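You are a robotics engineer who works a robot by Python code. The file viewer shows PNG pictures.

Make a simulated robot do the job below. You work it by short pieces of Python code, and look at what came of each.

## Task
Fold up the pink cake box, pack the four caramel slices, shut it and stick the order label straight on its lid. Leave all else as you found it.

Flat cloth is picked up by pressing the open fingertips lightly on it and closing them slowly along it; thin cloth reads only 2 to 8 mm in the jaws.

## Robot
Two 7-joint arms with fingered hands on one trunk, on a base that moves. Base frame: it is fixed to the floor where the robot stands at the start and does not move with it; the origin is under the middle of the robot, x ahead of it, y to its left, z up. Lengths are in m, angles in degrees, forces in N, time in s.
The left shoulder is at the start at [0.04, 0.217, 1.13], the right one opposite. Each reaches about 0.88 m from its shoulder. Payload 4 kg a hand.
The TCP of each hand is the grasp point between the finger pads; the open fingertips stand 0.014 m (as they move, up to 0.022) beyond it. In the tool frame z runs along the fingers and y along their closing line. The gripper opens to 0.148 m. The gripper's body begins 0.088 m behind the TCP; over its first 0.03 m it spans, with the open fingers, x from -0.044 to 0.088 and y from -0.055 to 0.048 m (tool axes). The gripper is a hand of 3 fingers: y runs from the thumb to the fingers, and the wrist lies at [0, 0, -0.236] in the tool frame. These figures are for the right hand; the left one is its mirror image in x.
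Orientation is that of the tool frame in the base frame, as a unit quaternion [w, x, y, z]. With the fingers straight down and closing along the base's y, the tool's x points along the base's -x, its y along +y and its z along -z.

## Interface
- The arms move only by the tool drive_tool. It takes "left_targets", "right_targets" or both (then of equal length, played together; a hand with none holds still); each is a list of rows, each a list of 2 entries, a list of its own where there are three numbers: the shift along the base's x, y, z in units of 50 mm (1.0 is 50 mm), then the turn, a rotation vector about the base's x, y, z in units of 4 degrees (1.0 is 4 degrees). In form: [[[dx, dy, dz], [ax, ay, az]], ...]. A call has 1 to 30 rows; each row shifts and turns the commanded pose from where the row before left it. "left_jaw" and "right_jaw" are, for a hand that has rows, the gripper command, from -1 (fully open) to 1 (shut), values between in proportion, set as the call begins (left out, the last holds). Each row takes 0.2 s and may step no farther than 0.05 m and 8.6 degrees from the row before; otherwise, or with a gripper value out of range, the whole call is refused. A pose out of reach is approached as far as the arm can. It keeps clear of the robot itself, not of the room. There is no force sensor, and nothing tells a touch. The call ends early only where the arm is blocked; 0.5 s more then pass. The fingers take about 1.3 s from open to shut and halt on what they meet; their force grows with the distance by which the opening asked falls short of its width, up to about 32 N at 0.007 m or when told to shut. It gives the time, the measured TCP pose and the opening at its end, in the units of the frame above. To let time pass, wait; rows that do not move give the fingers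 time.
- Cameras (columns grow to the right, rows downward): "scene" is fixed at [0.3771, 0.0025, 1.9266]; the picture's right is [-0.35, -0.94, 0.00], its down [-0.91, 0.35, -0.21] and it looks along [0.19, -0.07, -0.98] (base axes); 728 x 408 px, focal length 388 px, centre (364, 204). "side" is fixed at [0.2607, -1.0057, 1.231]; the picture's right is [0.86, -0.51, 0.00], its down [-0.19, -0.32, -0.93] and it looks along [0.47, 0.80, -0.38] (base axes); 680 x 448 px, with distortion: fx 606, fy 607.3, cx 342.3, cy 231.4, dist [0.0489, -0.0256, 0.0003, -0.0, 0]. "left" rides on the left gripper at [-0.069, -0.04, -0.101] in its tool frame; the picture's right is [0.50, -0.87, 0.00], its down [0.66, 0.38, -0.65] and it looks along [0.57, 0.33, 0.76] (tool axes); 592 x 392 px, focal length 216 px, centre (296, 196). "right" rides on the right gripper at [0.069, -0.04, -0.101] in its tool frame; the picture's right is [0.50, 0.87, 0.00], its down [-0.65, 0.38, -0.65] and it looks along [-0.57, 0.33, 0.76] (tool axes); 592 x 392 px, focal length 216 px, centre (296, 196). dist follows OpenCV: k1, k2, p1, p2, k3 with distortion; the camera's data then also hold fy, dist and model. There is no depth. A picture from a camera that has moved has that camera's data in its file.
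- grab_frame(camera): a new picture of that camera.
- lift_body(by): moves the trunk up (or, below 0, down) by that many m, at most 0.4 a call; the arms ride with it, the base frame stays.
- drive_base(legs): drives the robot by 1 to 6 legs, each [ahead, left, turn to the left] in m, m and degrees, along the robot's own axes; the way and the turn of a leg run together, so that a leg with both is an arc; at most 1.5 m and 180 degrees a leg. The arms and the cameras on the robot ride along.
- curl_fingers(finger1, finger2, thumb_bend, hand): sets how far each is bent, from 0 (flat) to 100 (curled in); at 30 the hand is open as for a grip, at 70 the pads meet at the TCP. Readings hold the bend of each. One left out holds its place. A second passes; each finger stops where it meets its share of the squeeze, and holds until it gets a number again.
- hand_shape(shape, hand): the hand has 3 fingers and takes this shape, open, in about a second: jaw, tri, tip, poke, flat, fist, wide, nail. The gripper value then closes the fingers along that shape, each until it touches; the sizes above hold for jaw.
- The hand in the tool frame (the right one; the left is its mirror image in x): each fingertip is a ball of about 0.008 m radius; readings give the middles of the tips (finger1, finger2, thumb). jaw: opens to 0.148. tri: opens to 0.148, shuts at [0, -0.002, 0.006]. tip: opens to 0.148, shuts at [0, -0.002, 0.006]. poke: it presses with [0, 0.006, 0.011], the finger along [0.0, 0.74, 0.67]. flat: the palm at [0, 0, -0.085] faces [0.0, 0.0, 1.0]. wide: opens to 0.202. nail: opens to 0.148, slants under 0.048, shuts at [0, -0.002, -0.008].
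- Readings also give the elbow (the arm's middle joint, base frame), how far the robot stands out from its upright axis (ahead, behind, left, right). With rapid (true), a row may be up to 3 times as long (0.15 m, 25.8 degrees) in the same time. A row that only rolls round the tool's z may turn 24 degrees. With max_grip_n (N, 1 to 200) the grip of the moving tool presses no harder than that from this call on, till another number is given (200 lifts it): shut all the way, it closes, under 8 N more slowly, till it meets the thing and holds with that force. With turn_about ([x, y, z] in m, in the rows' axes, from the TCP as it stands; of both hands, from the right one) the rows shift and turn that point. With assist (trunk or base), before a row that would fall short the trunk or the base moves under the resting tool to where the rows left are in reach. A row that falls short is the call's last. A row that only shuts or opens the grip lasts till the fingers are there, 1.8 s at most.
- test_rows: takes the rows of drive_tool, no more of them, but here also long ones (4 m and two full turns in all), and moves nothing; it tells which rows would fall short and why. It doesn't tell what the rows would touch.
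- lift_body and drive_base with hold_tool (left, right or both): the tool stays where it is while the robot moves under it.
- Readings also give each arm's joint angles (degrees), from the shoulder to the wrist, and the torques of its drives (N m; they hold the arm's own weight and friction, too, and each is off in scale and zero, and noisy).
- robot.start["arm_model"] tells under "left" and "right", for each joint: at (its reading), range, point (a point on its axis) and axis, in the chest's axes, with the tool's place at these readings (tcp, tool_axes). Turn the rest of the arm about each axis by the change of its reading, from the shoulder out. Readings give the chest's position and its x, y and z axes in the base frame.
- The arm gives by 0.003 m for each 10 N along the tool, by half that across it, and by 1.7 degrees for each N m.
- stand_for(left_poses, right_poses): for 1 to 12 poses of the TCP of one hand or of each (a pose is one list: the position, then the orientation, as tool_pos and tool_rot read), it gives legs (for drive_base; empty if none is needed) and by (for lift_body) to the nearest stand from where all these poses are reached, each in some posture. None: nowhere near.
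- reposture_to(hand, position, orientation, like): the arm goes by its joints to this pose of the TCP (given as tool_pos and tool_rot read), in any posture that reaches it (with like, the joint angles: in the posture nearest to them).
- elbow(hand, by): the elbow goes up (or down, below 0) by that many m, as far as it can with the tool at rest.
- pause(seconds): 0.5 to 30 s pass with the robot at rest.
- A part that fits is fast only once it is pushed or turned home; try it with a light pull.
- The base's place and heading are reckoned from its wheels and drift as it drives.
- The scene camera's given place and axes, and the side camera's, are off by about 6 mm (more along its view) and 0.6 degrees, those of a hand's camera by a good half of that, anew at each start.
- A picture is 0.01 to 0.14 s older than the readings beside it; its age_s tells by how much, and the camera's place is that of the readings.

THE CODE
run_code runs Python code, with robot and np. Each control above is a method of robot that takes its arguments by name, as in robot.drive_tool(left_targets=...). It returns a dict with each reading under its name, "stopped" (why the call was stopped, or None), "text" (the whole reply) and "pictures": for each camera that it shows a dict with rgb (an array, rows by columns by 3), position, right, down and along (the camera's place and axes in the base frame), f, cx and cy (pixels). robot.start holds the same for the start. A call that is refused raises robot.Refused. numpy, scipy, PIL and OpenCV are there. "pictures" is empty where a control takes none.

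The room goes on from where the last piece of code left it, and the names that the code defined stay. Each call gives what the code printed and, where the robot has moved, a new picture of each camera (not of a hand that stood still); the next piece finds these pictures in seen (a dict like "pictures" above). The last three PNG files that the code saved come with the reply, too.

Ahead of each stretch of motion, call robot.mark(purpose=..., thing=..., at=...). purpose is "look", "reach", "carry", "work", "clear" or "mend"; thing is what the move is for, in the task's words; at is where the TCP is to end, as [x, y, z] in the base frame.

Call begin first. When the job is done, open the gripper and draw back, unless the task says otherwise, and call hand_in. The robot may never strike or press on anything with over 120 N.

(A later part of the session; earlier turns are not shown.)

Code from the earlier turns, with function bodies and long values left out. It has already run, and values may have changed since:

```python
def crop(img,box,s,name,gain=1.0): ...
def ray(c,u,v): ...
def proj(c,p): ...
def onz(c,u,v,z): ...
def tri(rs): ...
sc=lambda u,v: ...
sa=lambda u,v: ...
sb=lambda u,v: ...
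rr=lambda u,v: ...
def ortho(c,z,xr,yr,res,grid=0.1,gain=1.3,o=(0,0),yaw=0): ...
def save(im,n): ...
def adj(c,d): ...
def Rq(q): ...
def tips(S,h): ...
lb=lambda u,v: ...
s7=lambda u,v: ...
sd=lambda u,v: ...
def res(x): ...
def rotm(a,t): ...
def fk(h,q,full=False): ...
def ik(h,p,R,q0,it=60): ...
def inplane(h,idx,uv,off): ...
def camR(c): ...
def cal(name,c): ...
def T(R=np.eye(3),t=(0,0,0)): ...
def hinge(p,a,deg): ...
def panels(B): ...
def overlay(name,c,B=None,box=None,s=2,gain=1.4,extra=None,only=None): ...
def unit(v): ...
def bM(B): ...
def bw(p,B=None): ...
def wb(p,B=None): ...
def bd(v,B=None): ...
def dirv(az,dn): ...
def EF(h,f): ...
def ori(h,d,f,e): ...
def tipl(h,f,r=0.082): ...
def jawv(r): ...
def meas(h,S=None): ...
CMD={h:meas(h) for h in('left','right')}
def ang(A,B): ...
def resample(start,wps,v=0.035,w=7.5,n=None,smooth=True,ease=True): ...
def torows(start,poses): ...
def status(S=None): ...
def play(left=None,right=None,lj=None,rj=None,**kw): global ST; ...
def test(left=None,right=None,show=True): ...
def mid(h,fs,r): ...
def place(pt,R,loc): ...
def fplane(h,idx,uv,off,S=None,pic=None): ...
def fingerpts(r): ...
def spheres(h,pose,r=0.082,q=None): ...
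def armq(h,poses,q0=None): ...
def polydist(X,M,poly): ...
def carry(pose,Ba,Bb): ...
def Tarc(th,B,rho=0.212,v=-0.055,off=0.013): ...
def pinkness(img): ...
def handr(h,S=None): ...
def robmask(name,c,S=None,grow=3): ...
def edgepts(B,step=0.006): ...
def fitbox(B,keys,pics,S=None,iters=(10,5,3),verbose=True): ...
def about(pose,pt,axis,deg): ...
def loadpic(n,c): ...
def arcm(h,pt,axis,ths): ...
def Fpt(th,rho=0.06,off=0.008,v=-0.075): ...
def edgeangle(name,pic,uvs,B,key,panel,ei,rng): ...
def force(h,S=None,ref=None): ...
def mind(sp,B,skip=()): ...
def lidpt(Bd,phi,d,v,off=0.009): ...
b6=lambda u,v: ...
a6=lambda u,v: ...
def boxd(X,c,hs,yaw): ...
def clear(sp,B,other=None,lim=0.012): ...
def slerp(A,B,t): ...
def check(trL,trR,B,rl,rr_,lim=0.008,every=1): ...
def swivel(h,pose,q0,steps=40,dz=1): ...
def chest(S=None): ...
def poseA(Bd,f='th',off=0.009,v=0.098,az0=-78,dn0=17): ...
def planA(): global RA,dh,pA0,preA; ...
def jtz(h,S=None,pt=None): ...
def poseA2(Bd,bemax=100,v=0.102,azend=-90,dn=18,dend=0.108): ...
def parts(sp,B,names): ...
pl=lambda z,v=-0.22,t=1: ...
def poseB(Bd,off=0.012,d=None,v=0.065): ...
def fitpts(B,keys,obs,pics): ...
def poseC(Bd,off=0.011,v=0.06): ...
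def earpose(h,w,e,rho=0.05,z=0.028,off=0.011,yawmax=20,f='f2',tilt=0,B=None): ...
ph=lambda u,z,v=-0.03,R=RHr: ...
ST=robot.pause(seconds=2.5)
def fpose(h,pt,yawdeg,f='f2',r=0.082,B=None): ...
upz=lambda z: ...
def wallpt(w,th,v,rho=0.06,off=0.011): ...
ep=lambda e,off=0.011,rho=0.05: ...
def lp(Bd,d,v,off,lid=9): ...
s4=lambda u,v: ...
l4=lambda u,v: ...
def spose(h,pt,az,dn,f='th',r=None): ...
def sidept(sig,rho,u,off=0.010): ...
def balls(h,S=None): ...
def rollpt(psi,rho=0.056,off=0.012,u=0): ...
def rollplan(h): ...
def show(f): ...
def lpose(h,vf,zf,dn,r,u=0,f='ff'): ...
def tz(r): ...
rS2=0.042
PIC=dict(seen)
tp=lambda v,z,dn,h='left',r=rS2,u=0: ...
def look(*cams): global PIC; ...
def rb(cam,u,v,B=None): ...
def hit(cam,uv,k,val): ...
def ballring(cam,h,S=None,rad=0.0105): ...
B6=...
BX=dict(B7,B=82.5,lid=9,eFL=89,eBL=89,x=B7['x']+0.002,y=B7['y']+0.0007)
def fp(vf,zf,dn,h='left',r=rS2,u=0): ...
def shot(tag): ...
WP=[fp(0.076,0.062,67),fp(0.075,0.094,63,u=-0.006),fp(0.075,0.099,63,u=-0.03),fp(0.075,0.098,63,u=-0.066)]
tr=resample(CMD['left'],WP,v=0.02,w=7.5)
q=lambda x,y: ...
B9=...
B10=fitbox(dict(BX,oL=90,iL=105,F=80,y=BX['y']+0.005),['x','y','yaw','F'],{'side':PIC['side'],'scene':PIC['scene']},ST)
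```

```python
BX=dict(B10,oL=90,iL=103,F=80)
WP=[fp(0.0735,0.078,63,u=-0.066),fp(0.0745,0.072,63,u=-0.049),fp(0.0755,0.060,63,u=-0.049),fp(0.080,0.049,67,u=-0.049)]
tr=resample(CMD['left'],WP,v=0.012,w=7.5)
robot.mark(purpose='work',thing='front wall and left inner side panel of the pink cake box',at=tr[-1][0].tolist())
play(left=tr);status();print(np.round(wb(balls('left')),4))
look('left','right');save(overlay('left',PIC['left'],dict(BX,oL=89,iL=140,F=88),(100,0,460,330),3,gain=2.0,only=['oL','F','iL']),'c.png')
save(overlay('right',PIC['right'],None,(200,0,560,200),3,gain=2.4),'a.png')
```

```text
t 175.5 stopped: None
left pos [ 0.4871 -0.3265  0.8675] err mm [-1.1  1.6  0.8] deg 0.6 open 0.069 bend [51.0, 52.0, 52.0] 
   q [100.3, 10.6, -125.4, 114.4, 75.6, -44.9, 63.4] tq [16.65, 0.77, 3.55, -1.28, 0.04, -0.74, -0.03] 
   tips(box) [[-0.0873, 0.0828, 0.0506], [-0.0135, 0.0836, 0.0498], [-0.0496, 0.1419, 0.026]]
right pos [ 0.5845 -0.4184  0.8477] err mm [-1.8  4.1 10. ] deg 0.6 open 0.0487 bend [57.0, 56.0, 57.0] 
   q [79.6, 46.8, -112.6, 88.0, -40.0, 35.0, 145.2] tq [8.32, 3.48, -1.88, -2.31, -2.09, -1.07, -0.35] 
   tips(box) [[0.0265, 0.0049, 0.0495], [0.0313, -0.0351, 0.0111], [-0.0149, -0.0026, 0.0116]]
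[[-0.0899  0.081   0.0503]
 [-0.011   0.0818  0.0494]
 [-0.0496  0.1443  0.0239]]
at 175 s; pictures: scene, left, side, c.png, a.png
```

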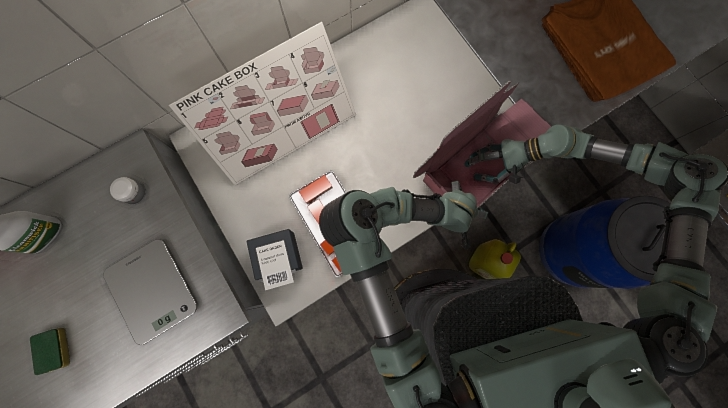

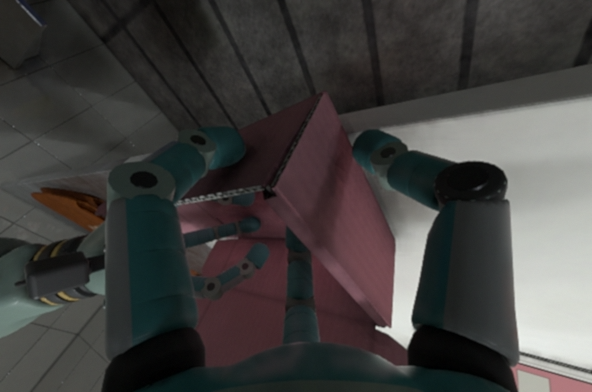

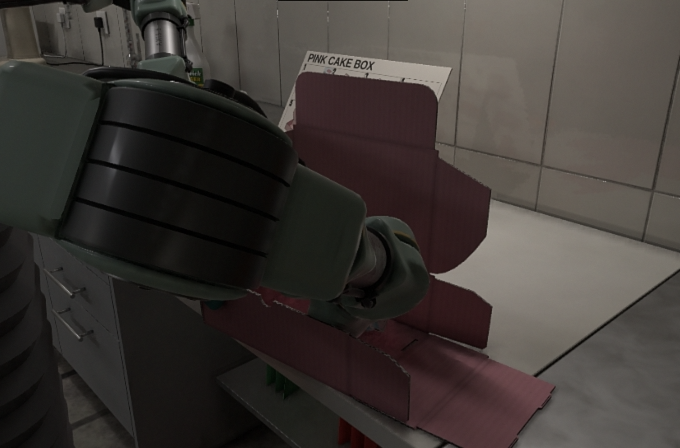

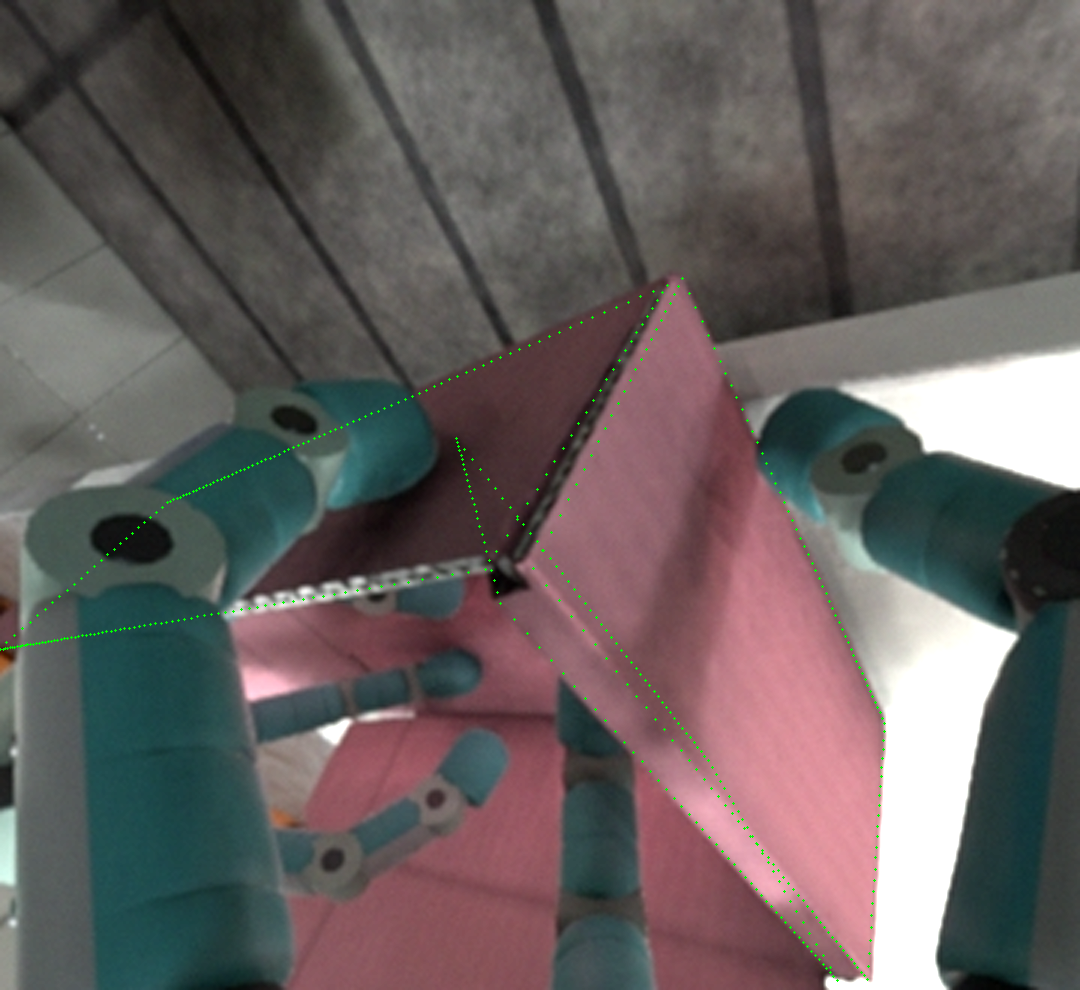

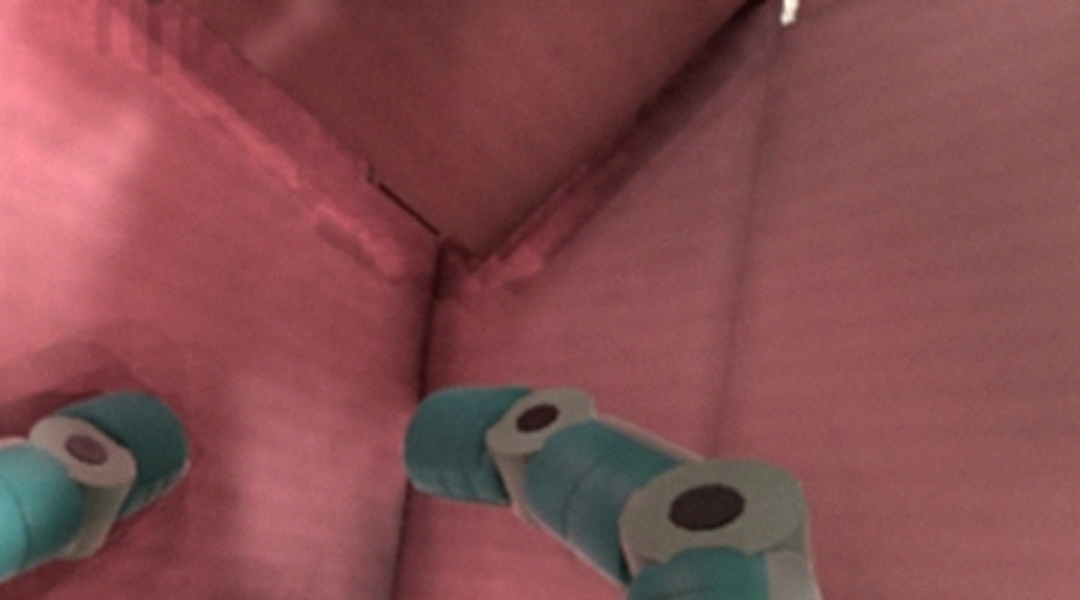

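```python
WP=[fp(0.087,0.042,76,u=-0.049),fp(0.096,0.037,86,u=-0.049)]
tr=resample(CMD['left'],WP,n=4)
robot.mark(purpose='work',thing='left inner side panel of the pink cake box',at=tr[-1][0].tolist())
play(left=tr);status();print(np.round(wb(balls('left')),4))
look('left','right')
save(overlay('right',PIC['right'],None,(200,0,560,200),3,gain=2.4),'a.png')
```

```text
t 176.9 stopped: None
left pos [ 0.4821 -0.3155  0.8638] err mm [-0.8 -1.9  1.4] deg 0.5 open 0.068 bend [51.0, 51.0, 52.0] 
   q [104.8, 0.4, -127.7, 103.6, 110.0, -54.8, 46.7] tq [16.95, 2.64, 2.28, -1.3, 0.06, -1.39, 0.07] 
   tips(box) [[-0.0874, 0.0944, 0.0395], [-0.0137, 0.0959, 0.0379], [-0.0507, 0.1589, 0.0351]]
right pos [ 0.5856 -0.4161  0.8492] err mm [-0.7  6.4 11.5] deg 0.6 open 0.0519 bend [57.0, 57.0, 56.0] 
   q [79.6, 46.7, -112.7, 88.0, -40.0, 34.7, 145.4] tq [7.37, 4.37, -1.88, -1.69, -2.07, -0.87, -0.39] 
   tips(box) [[0.0283, 0.0068, 0.0509], [0.032, -0.0334, 0.0123], [-0.0145, -0.0012, 0.0138]]
[[-0.09    0.0927  0.0386]
 [-0.0111  0.0943  0.037 ]
 [-0.0508  0.1618  0.0339]]
at 177 s; pictures: scene, right, left, side, a.png
```

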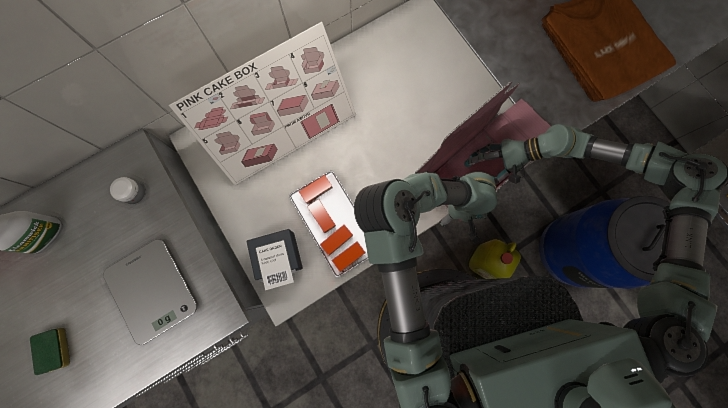

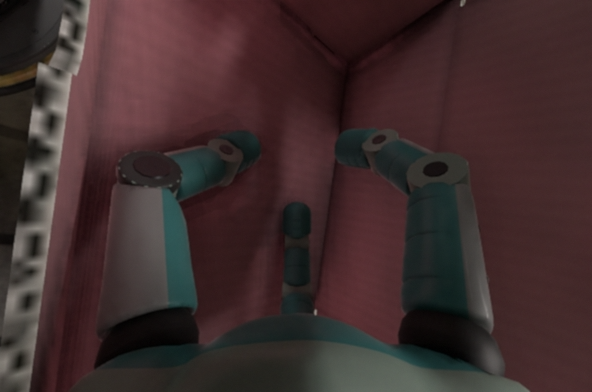

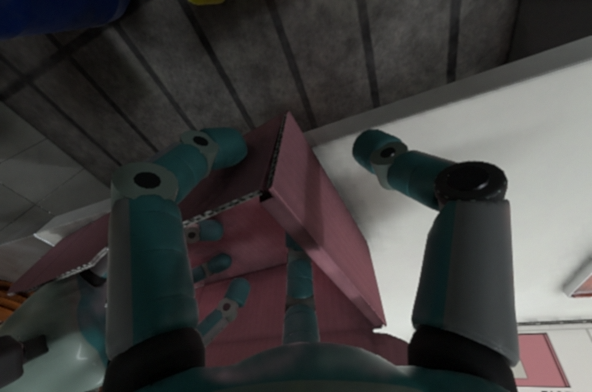

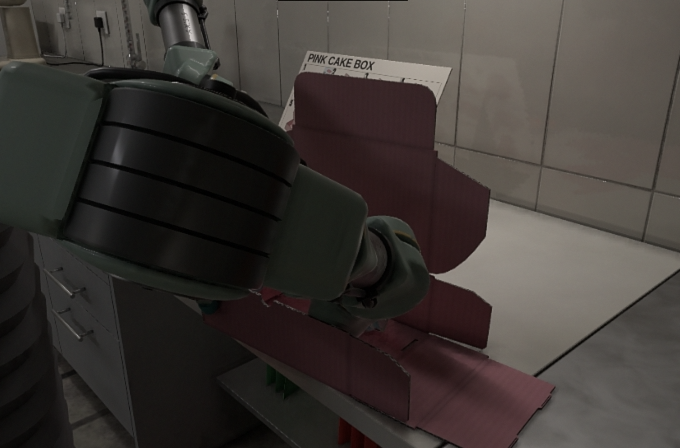

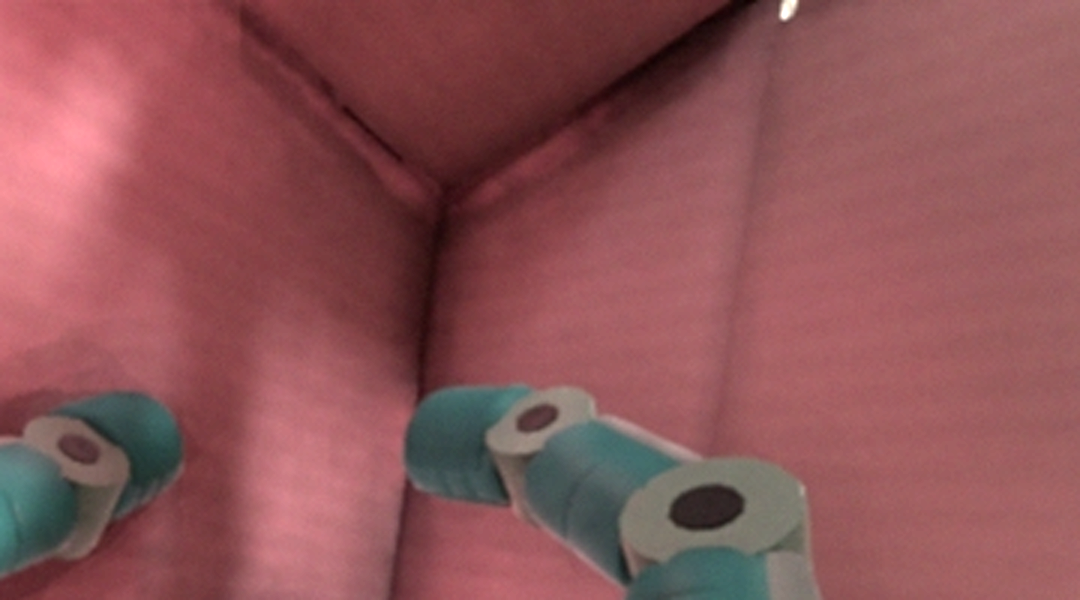

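```python
robot.mark(purpose='work',thing='left double wall of the pink cake box',at=CMD['left'][0].tolist())
ST=robot.curl_fingers(finger2=72,thumb_bend=72,hand='left');status();print(np.round(wb(balls('left')),4))
look()
save(overlay('right',PIC['right'],None,(240,0,480,120),5,gain=2.6),'a.png')
save(overlay('left',PIC['left'],dict(BX,oL=90,iL=180,F=89),(100,0,460,340),3,gain=2.0,only=['oL','F']),'c.png')
```

```text
t 178.3 stopped: None
left pos [ 0.4802 -0.3127  0.8638] err mm [-2.7  0.9  1.4] deg 0.3 open 0.0339 bend [51.0, 52.0, 69.0] 
   q [104.8, 0.4, -127.8, 103.8, 110.0, -54.9, 46.8] tq [17.76, 1.86, 4.72, -2.67, -0.62, -0.33, 0.15] 
   tips(box) [[-0.0884, 0.0979, 0.0393], [-0.0189, 0.0976, 0.0356], [-0.0514, 0.1307, 0.0362]]
right pos [ 0.5851 -0.4166  0.8484] err mm [-1.2  5.9 10.7] deg 0.6 open 0.0495 bend [57.0, 56.0, 57.0] 
   q [79.6, 46.7, -112.6, 87.8, -40.0, 35.2, 145.1] tq [7.98, 3.38, -1.97, -1.81, -1.9, -0.94, -0.33] 
   tips(box) [[0.0276, 0.0066, 0.0501], [0.0323, -0.0345, 0.0109], [-0.0134, -0.001, 0.0124]]
[[-0.0909  0.0963  0.0384]
 [-0.0164  0.0959  0.0347]
 [-0.0515  0.1336  0.035 ]]
at 178 s; pictures: scene, left, side, a.png, c.png
```

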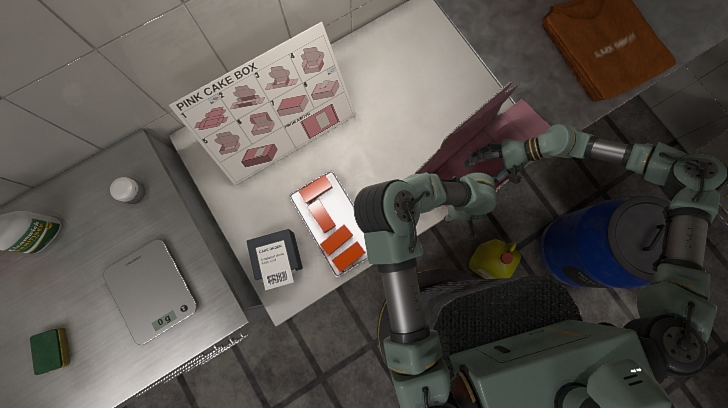

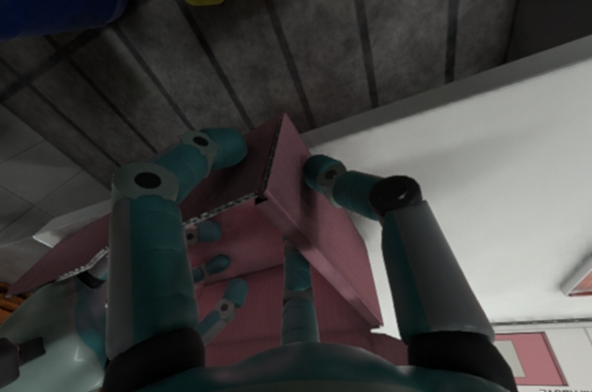

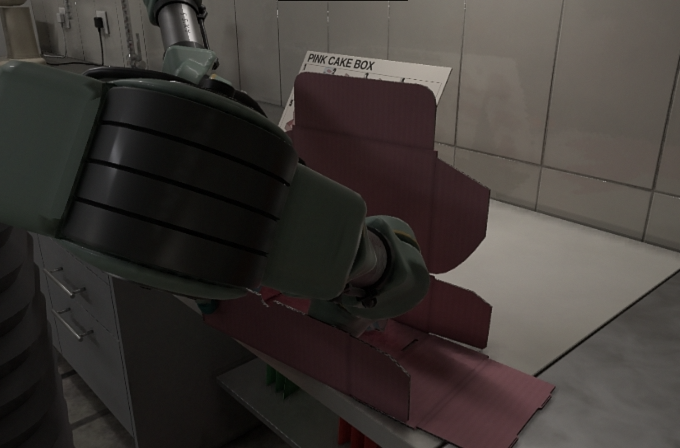

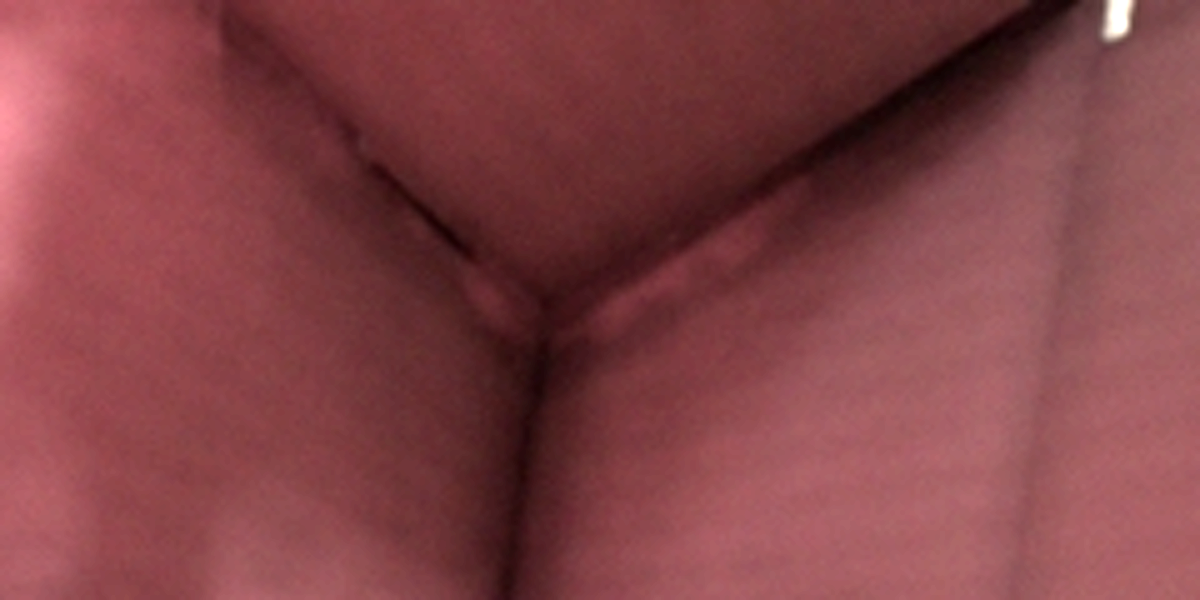

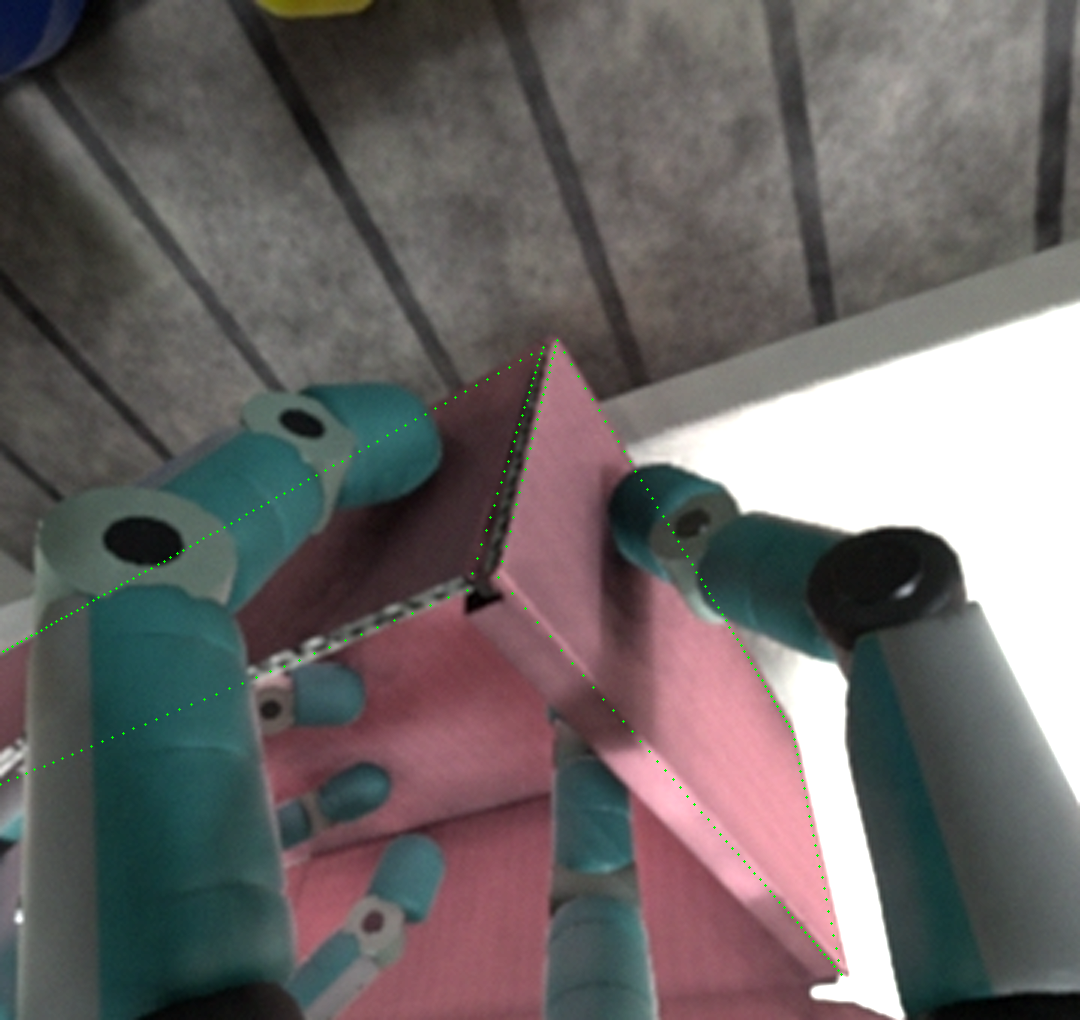

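```python
B11=fitbox(dict(BX,oL=90,iL=165,F=89,B=85,lid=7),['x','y','yaw','F','B','lid'],{'side':PIC['side'],'scene':PIC['scene']},ST)
for n,uv,u in (('corner',(349,61),0.074),('tab end',(240+470/5,255/5),0.062),('tab start',(240+365/5,150/5),0.03)):
    print(n,[hit('right',uv,2,z) for z in (0.0,0.004,0.008)])
print(ST['text'][:700])
save(overlay('right',PIC['right'],None,(270,0,380,80),11,gain=3.2),'a.png')
save(overlay('left',PIC['left'],None,(340,295,400,345),16,gain=2.6),'b.png')
save(overlay('left',PIC['left'],None,(240,170,300,220),16,gain=2.6),'c.png')
```

```text
{'x': (0.5669, 0.0004), 'y': (-0.4101, 0.0003), 'yaw': (21.2, 0.1), 'F': (89.0, 50.0), 'B': (75.7, 0.7), 'lid': (17.2, 0.8)} [190, 112] med 0.53
corner [[0.0795, 0.1069, 0.0], [0.0744, 0.1027, 0.004], [0.0692, 0.0985, 0.008]]
tab end [[0.0577, 0.1036, 0.0], [0.0533, 0.0995, 0.004], [0.0488, 0.0953, 0.008]]
tab start [[0.0312, 0.1044, 0.0], [0.0277, 0.1002, 0.004], [0.0241, 0.0961, 0.008]]
clock: 178.3
left_tool_pos: [0.4802, -0.3127, 0.8638]
left_tool_rot: [0.034, 0.984, 0.173, 0.004]
left_opening: 0.0339
left_shape: fingers
left_bend: [51.0, 52.0, 69.0]
left_fingertips: [[-0.0371, 0.0225, 0.0062], [0.0324, 0.0224, 0.0096], [-0.0002, -0.0105, 0.0069]]
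left_joint angles: [104.8, 0.4, -127.8, 103.8, 110.0, -54.9, 46.8]
left_joint torques: [17.76, 1.86, 4.72, -2.67, -0.62, -0.33, 0.15]
left_elbow: [0.484, -0.0776, 1.2734]
right_tool_pos: [0.5851, -0.4166, 0.8484]
right_tool_rot: [-0.171, 0.549, 0.711, 0.405]
right_opening: 0.0495
right_shape: jaw
right_bend: [57.0, 56.0, 57.0]
right_fingertips: [[0.0273, 0.0176, 0.0064], [-0.0296, 0.0168, 0.0059], [0.0, -0.0315, 0.0061]]
right_j
at 178 s; pictures: a.png, b.png, c.png
```

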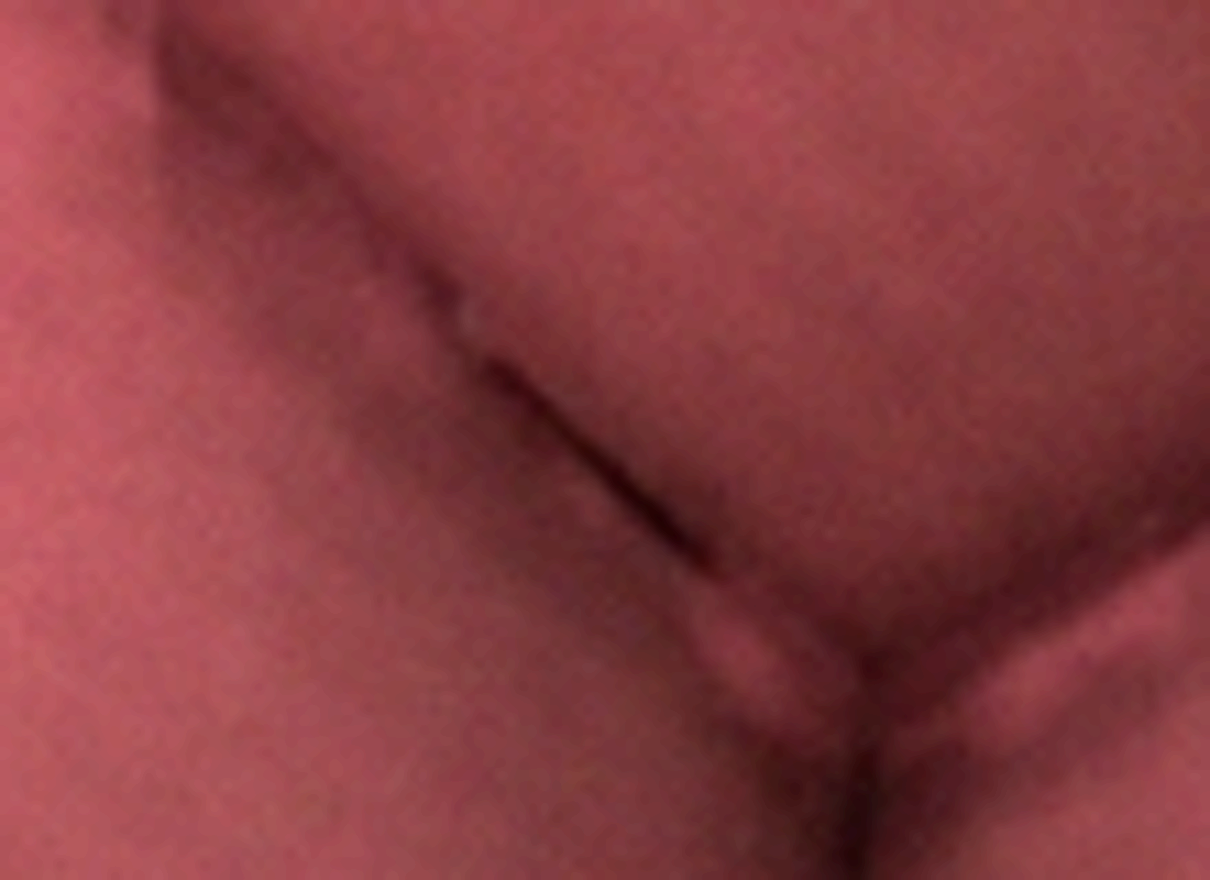

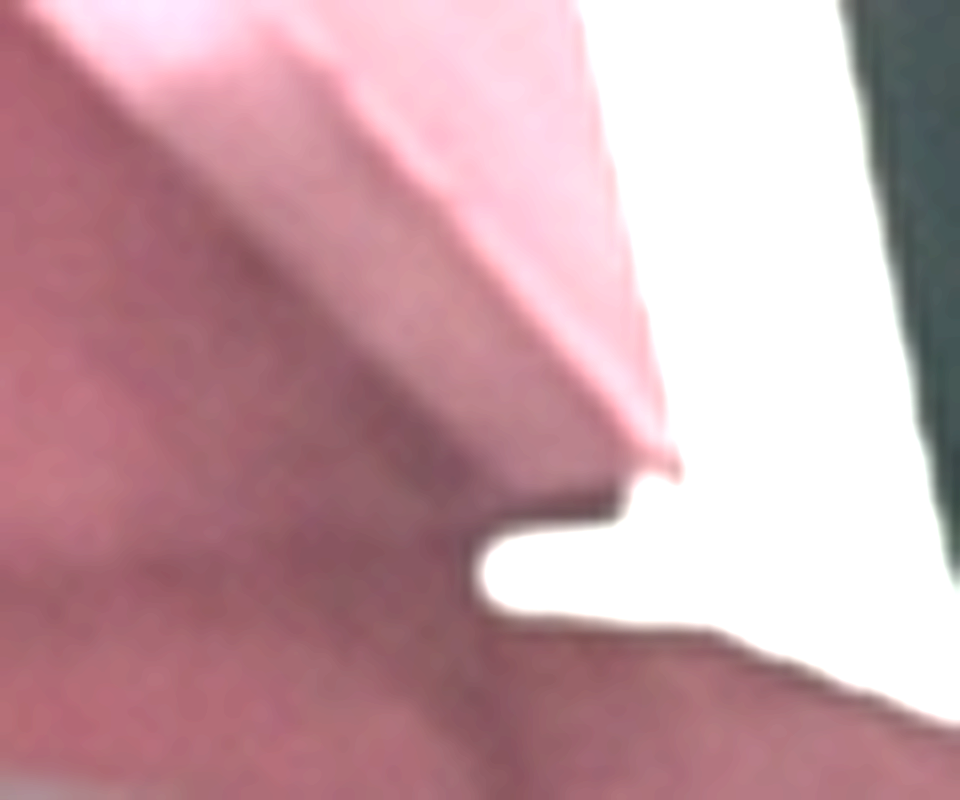

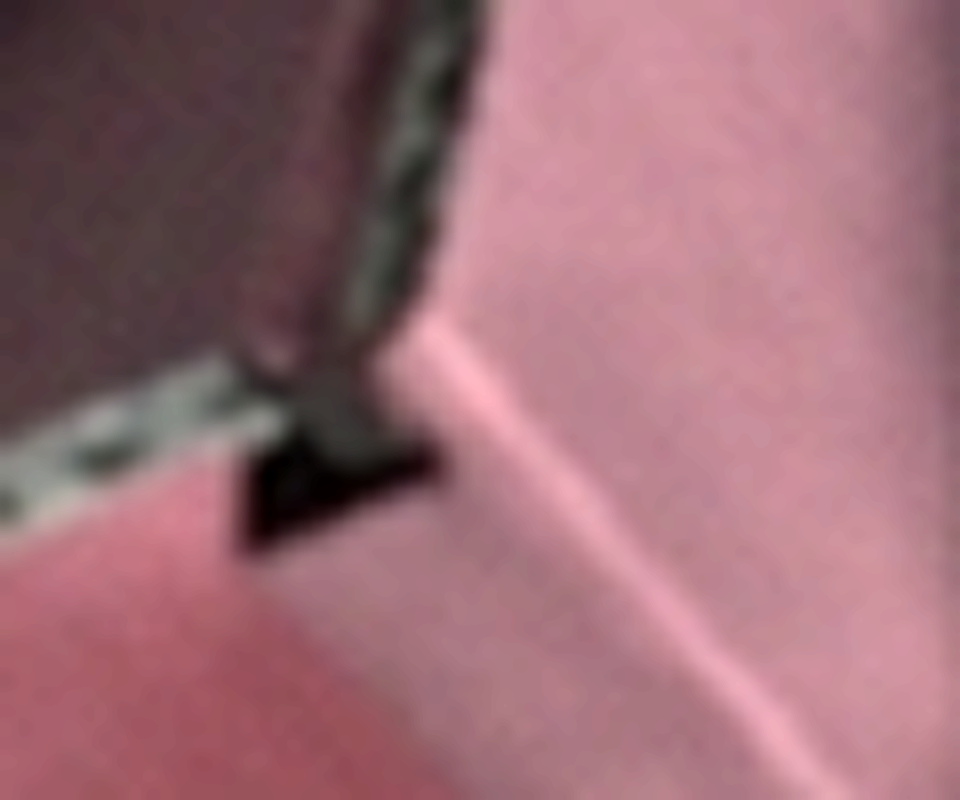

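```python
pR=(CMD['right'][0]+np.array([0,0,-0.007]),CMD['right'][1])
pL=(CMD['left'][0]+bd([0,0.016,0.001]),CMD['left'][1])
trR=resample(CMD['right'],[pR],n=2,smooth=False,ease=False);trL=[CMD['left']]+resample(CMD['left'],[pL],n=4,smooth=False,ease=False)
robot.mark(purpose='work',thing='left inner side panel of the pink cake box',at=pL[0].tolist())
play(left=trL,right=trR);status();print(np.round(wb(balls('left')),4))
look('right')
save(overlay('right',PIC['right'],None,(240,0,480,120),5,gain=2.8),'a.png')
```

```text
t 179.8 stopped: None
left pos [ 0.4753 -0.3019  0.8651] err mm [-2.1 -3.3  1.7] deg 0.7 open 0.0311 bend [52.0, 48.0, 69.0] 
   q [105.3, 2.1, -128.3, 106.7, 107.6, -54.0, 47.7] tq [17.17, 4.78, 0.77, 0.44, 0.88, -2.14, 0.28] 
   tips(box) [[-0.0884, 0.1116, 0.0415], [-0.0167, 0.0994, 0.0375], [-0.0518, 0.1401, 0.0397]]
right pos [ 0.5858 -0.4191  0.8488] err mm [-0.5  3.4 18.1] deg 0.9 open 0.0501 bend [57.0, 57.0, 57.0] 
   q [79.3, 46.6, -112.4, 87.5, -39.7, 35.1, 145.1] tq [2.9, 4.58, -7.32, -3.61, -3.61, -1.88, -0.6] 
   tips(box) [[0.0276, 0.0036, 0.0507], [0.0308, -0.0352, 0.0125], [-0.0137, -0.0035, 0.0141]]
[[-0.0911  0.1101  0.0406]
 [-0.0145  0.0973  0.0366]
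 [-0.0516  0.143   0.0385]]
at 180 s; pictures: scene, left, side, a.png
```

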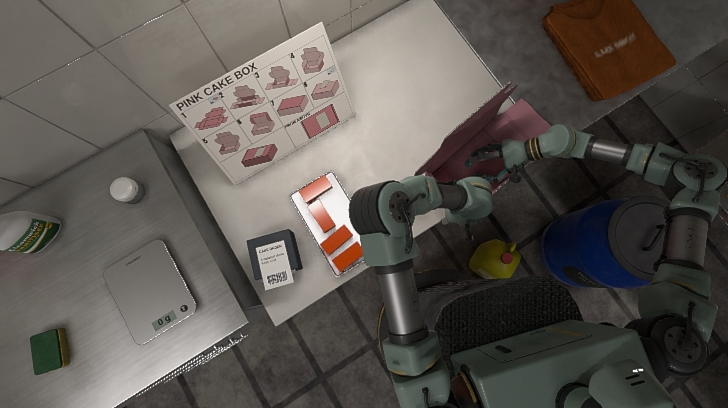

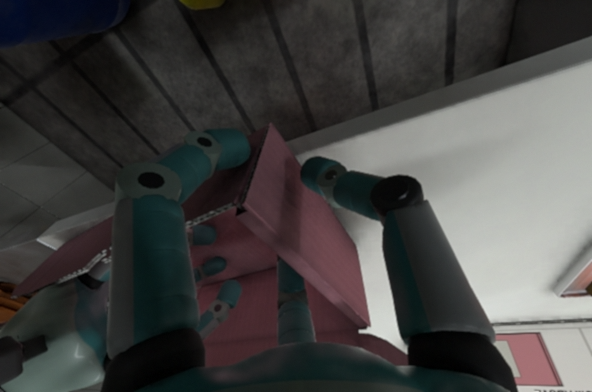

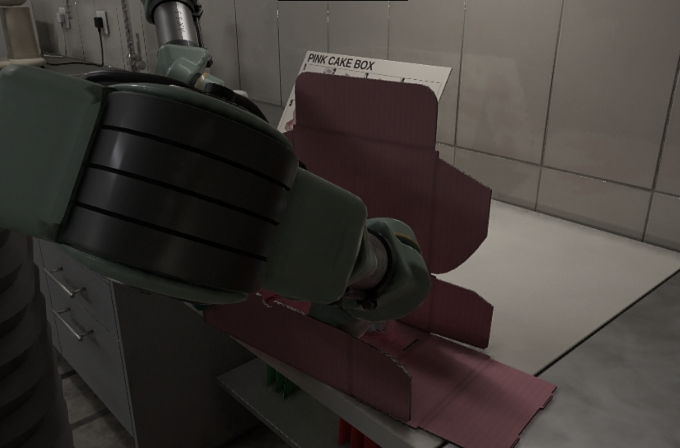

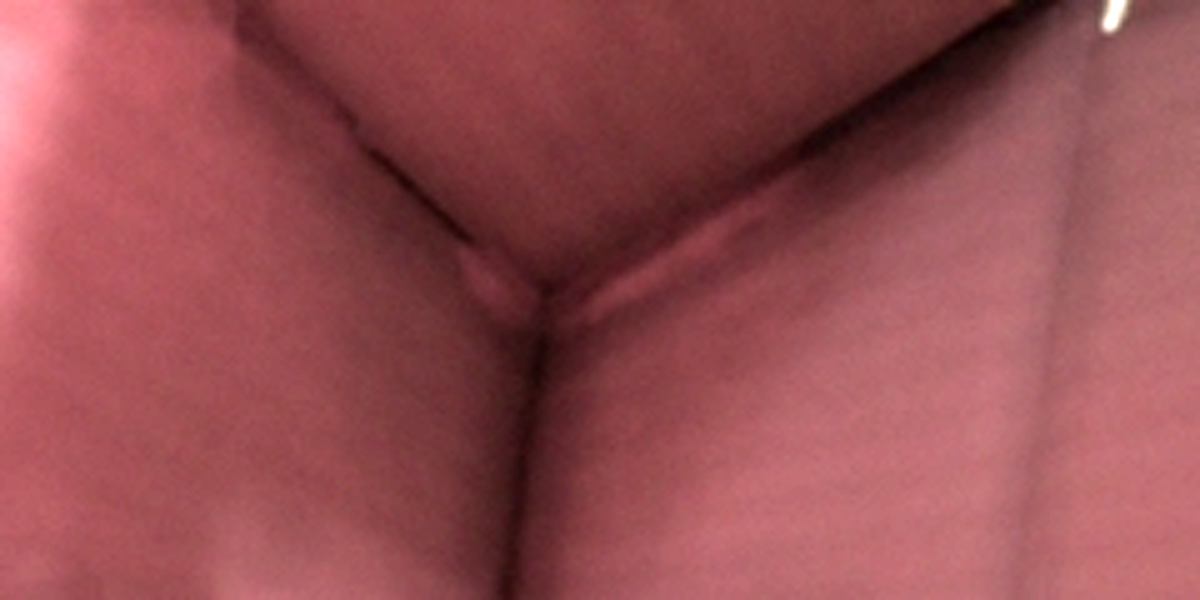

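```python
p0,R0=CMD['left'];f2c=p0+R0@(unit(EF('left','f2'))*(rS2+0.003)+[0,0,0.007]);print(np.round(wb(f2c),4))
tr=[]
for k,(a,s) in enumerate(zip((4,12,20,28,36,44,51,55),(0.5,1,1,1,1,1,1,1))):
    p,R=about((p0,R0),f2c,[0,0,1],-a);tr.append((p+bd([-0.010*s,0.001*s,-0.0008*k]),R))
for p,R in tr[::2]: print([np.round(wb(p+R@(unit(EF('left',f))*r+[0,0,0.007])),3).tolist() for f,r in (('f1',.045),('f2',.045),('th',.0135))])
qs,es=armq('left',tr);print(qs[-1].round(0),es.max())
robot.mark(purpose='work',thing='left inner side panel of the pink cake box',at=tr[-1][0].tolist())
play(left=tr);status();print(np.round(wb(balls('left')),4))
look('right')
save(overlay('right',PIC['right'],None,(240,0,480,120),5,gain=2.8),'a.png')
```

```text
[-0.01   0.112  0.038]
[[-0.093, 0.118, 0.038], [-0.015, 0.112, 0.038], [-0.051, 0.151, 0.035]]
[[-0.093, 0.14, 0.036], [-0.02, 0.113, 0.036], [-0.044, 0.16, 0.034]]
[[-0.083, 0.159, 0.035], [-0.02, 0.113, 0.035], [-0.03, 0.165, 0.032]]
[[-0.069, 0.174, 0.033], [-0.02, 0.113, 0.033], [-0.017, 0.166, 0.031]]
[  98.   11. -122.  103.  112.  -65.  -15.] 4.856941207954167e-05
t 182.0 stopped: None
left pos [ 0.4916 -0.2709  0.8627] err mm [-1.8 -2.8  4.9] deg 1.0 open 0.0248 bend [54.0, 43.0, 72.0] 
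   q [98.8, 11.2, -121.0, 104.7, 110.8, -64.9, -12.4] tq [14.21, 2.04, -0.29, 0.83, 0.86, -2.12, 0.07] 
   tips(box) [[-0.0607, 0.1714, 0.0375], [-0.0228, 0.1002, 0.0366], [-0.0231, 0.1584, 0.0383]]
right pos [ 0.5861 -0.4191  0.8492] err mm [-0.2  3.4 18.5] deg 0.7 open 0.0489 bend [57.0, 57.0, 57.0] 
   q [79.1, 46.7, -112.1, 87.3, -39.7, 35.4, 144.6] tq [2.13, 4.0, -7.18, -3.22, -3.38, -1.5, -0.47] 
   tips(box) [[0.0277, 0.0036, 0.051], [0.0312, -0.0353, 0.013], [-0.014, -0.0033, 0.0123]]
[[-0.0635  0.1725  0.0366]
 [-0.0226  0.0971  0.0358]
 [-0.0208  0.1602  0.0371]]
at 182 s; pictures: scene, left, side, a.png
```

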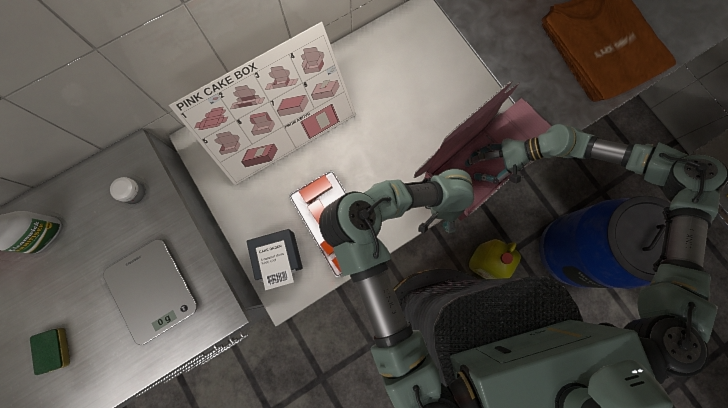

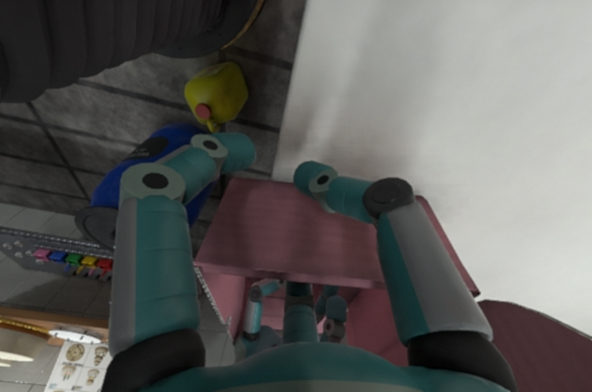

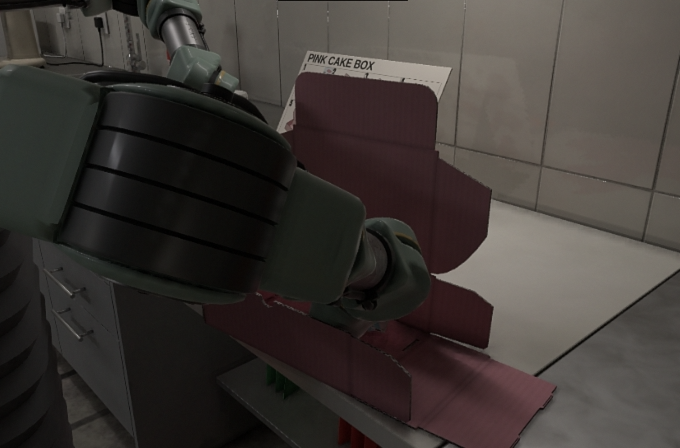

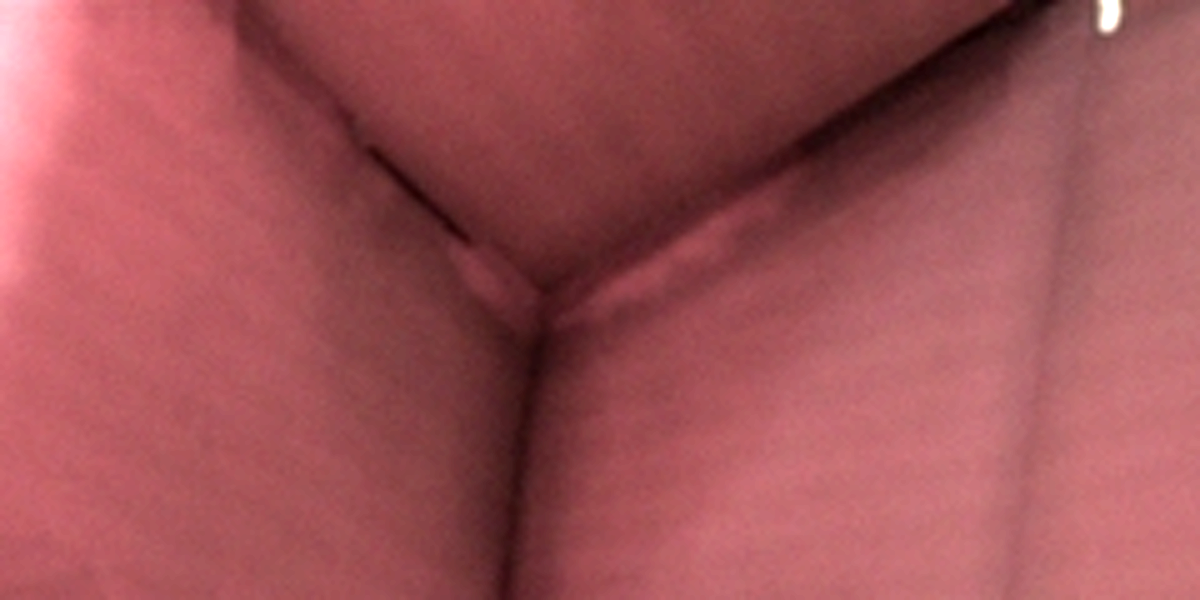

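```python
pL=(CMD['left'][0]+bd([0.008,-0.021,-0.010]),CMD['left'][1])
robot.mark(purpose='work',thing='left inner side panel of the pink cake box',at=pL[0].tolist())
play(left=resample(CMD['left'],[pL],n=3,smooth=False,ease=False));status();print(np.round(wb(balls('left')),4),ST['left_fingertips'])
```

```text
t 183.1 stopped: None
left pos [ 0.5056 -0.2852  0.8506] err mm [-2.5 -0.1  2.8] deg 0.2 open 0.0248 bend [54.0, 50.0, 72.0] 
   q [96.6, 8.5, -120.6, 98.5, 113.0, -66.1, -15.6] tq [16.39, 0.43, 3.74, -0.7, 0.22, -1.02, 0.0] 
   tips(box) [[-0.0524, 0.1534, 0.0256], [-0.0164, 0.0954, 0.0227], [-0.0149, 0.1402, 0.0262]]
right pos [ 0.5867 -0.4174  0.8472] err mm [ 0.4  5.1 16.5] deg 0.7 open 0.0507 bend [57.0, 57.0, 56.0] 
   q [79.1, 46.7, -112.1, 87.3, -39.7, 35.3, 144.6] tq [1.92, 2.99, -6.73, -2.94, -3.28, -1.44, -0.35] 
   tips(box) [[0.0289, 0.005, 0.049], [0.0324, -0.0343, 0.0103], [-0.0132, -0.0029, 0.0121]]
[[-0.0552  0.1546  0.0247]
 [-0.0163  0.0924  0.0218]
 [-0.0125  0.142   0.025 ]] [[-0.0325, 0.0189, 0.0062], [0.0356, 0.0225, 0.0096], [-0.0002, -0.0042, 0.0041]]
at 183 s; pictures: scene, left, side
```

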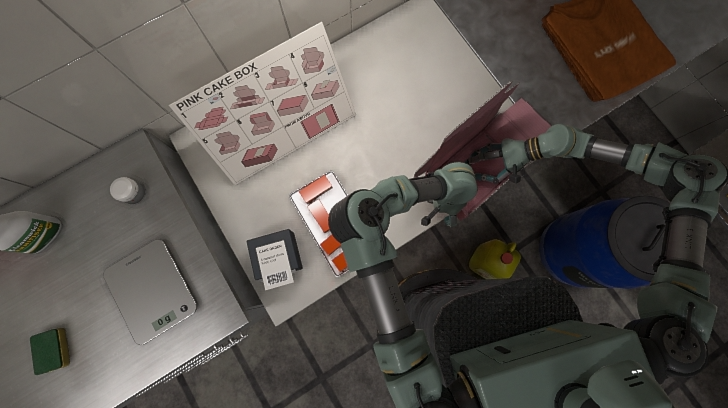

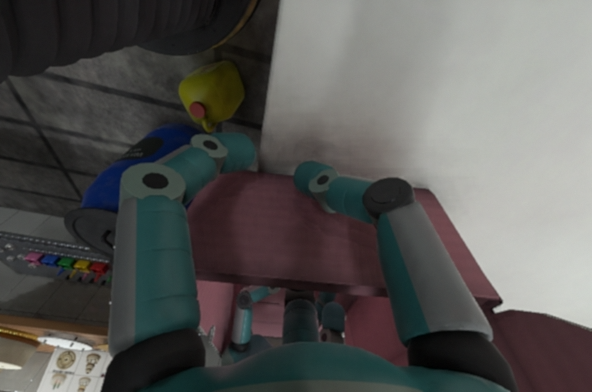

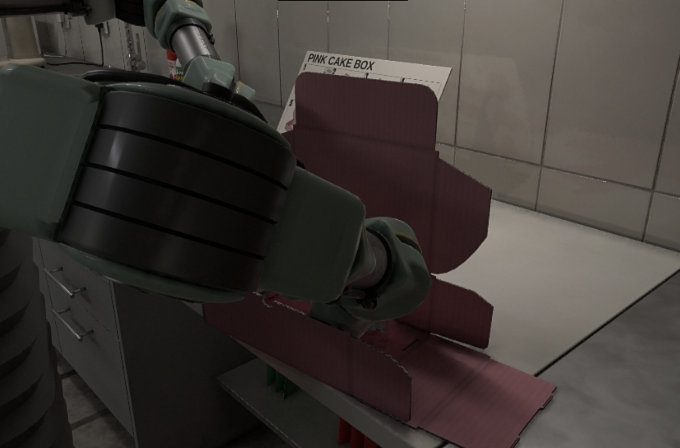

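```python
pL=(CMD['left'][0]+bd([0.002,-0.013,0.0]),CMD['left'][1])
tr=resample(CMD['left'],[pL],n=3,smooth=False,ease=False)+[pL]*3
robot.mark(purpose='work',thing='left double wall of the pink cake box',at=pL[0].tolist())
play(left=tr,lj=1);status();print(np.round(wb(balls('left')),4),ST['left_fingertips'])
look('right')
save(overlay('right',PIC['right'],None,(240,0,480,120),5,gain=2.8),'a.png')
```

```text
t 184.8 stopped: None
left pos [ 0.512  -0.2942  0.8496] err mm [-2.4  2.4  1.8] deg 0.4 open 0.0134 bend [65.0, 56.0, 70.0] 
   q [96.0, 6.7, -120.2, 95.4, 114.6, -67.2, -16.7] tq [18.5, 0.5, 6.46, -1.46, -0.24, 0.18, -0.01] 
   tips(box) [[-0.0309, 0.1341, 0.0236], [-0.0129, 0.094, 0.0248], [-0.0109, 0.1303, 0.0234]]
right pos [ 0.5864 -0.4176  0.8472] err mm [ 0.1  4.9 16.5] deg 0.5 open 0.0496 bend [57.0, 57.0, 57.0] 
   q [79.1, 46.7, -112.1, 87.1, -39.8, 35.6, 144.3] tq [1.51, 2.41, -6.45, -3.68, -3.16, -1.54, -0.4] 
   tips(box) [[0.0284, 0.0051, 0.049], [0.0333, -0.0346, 0.0108], [-0.0121, -0.0023, 0.0115]]
[[-0.0337  0.1354  0.0227]
 [-0.0127  0.091   0.0239]
 [-0.0085  0.1321  0.0222]] [[-0.0148, 0.0086, 0.0066], [0.0284, 0.017, 0.0059], [-0.0002, -0.0056, 0.0059]]
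at 185 s; pictures: scene, left, side, a.png
```

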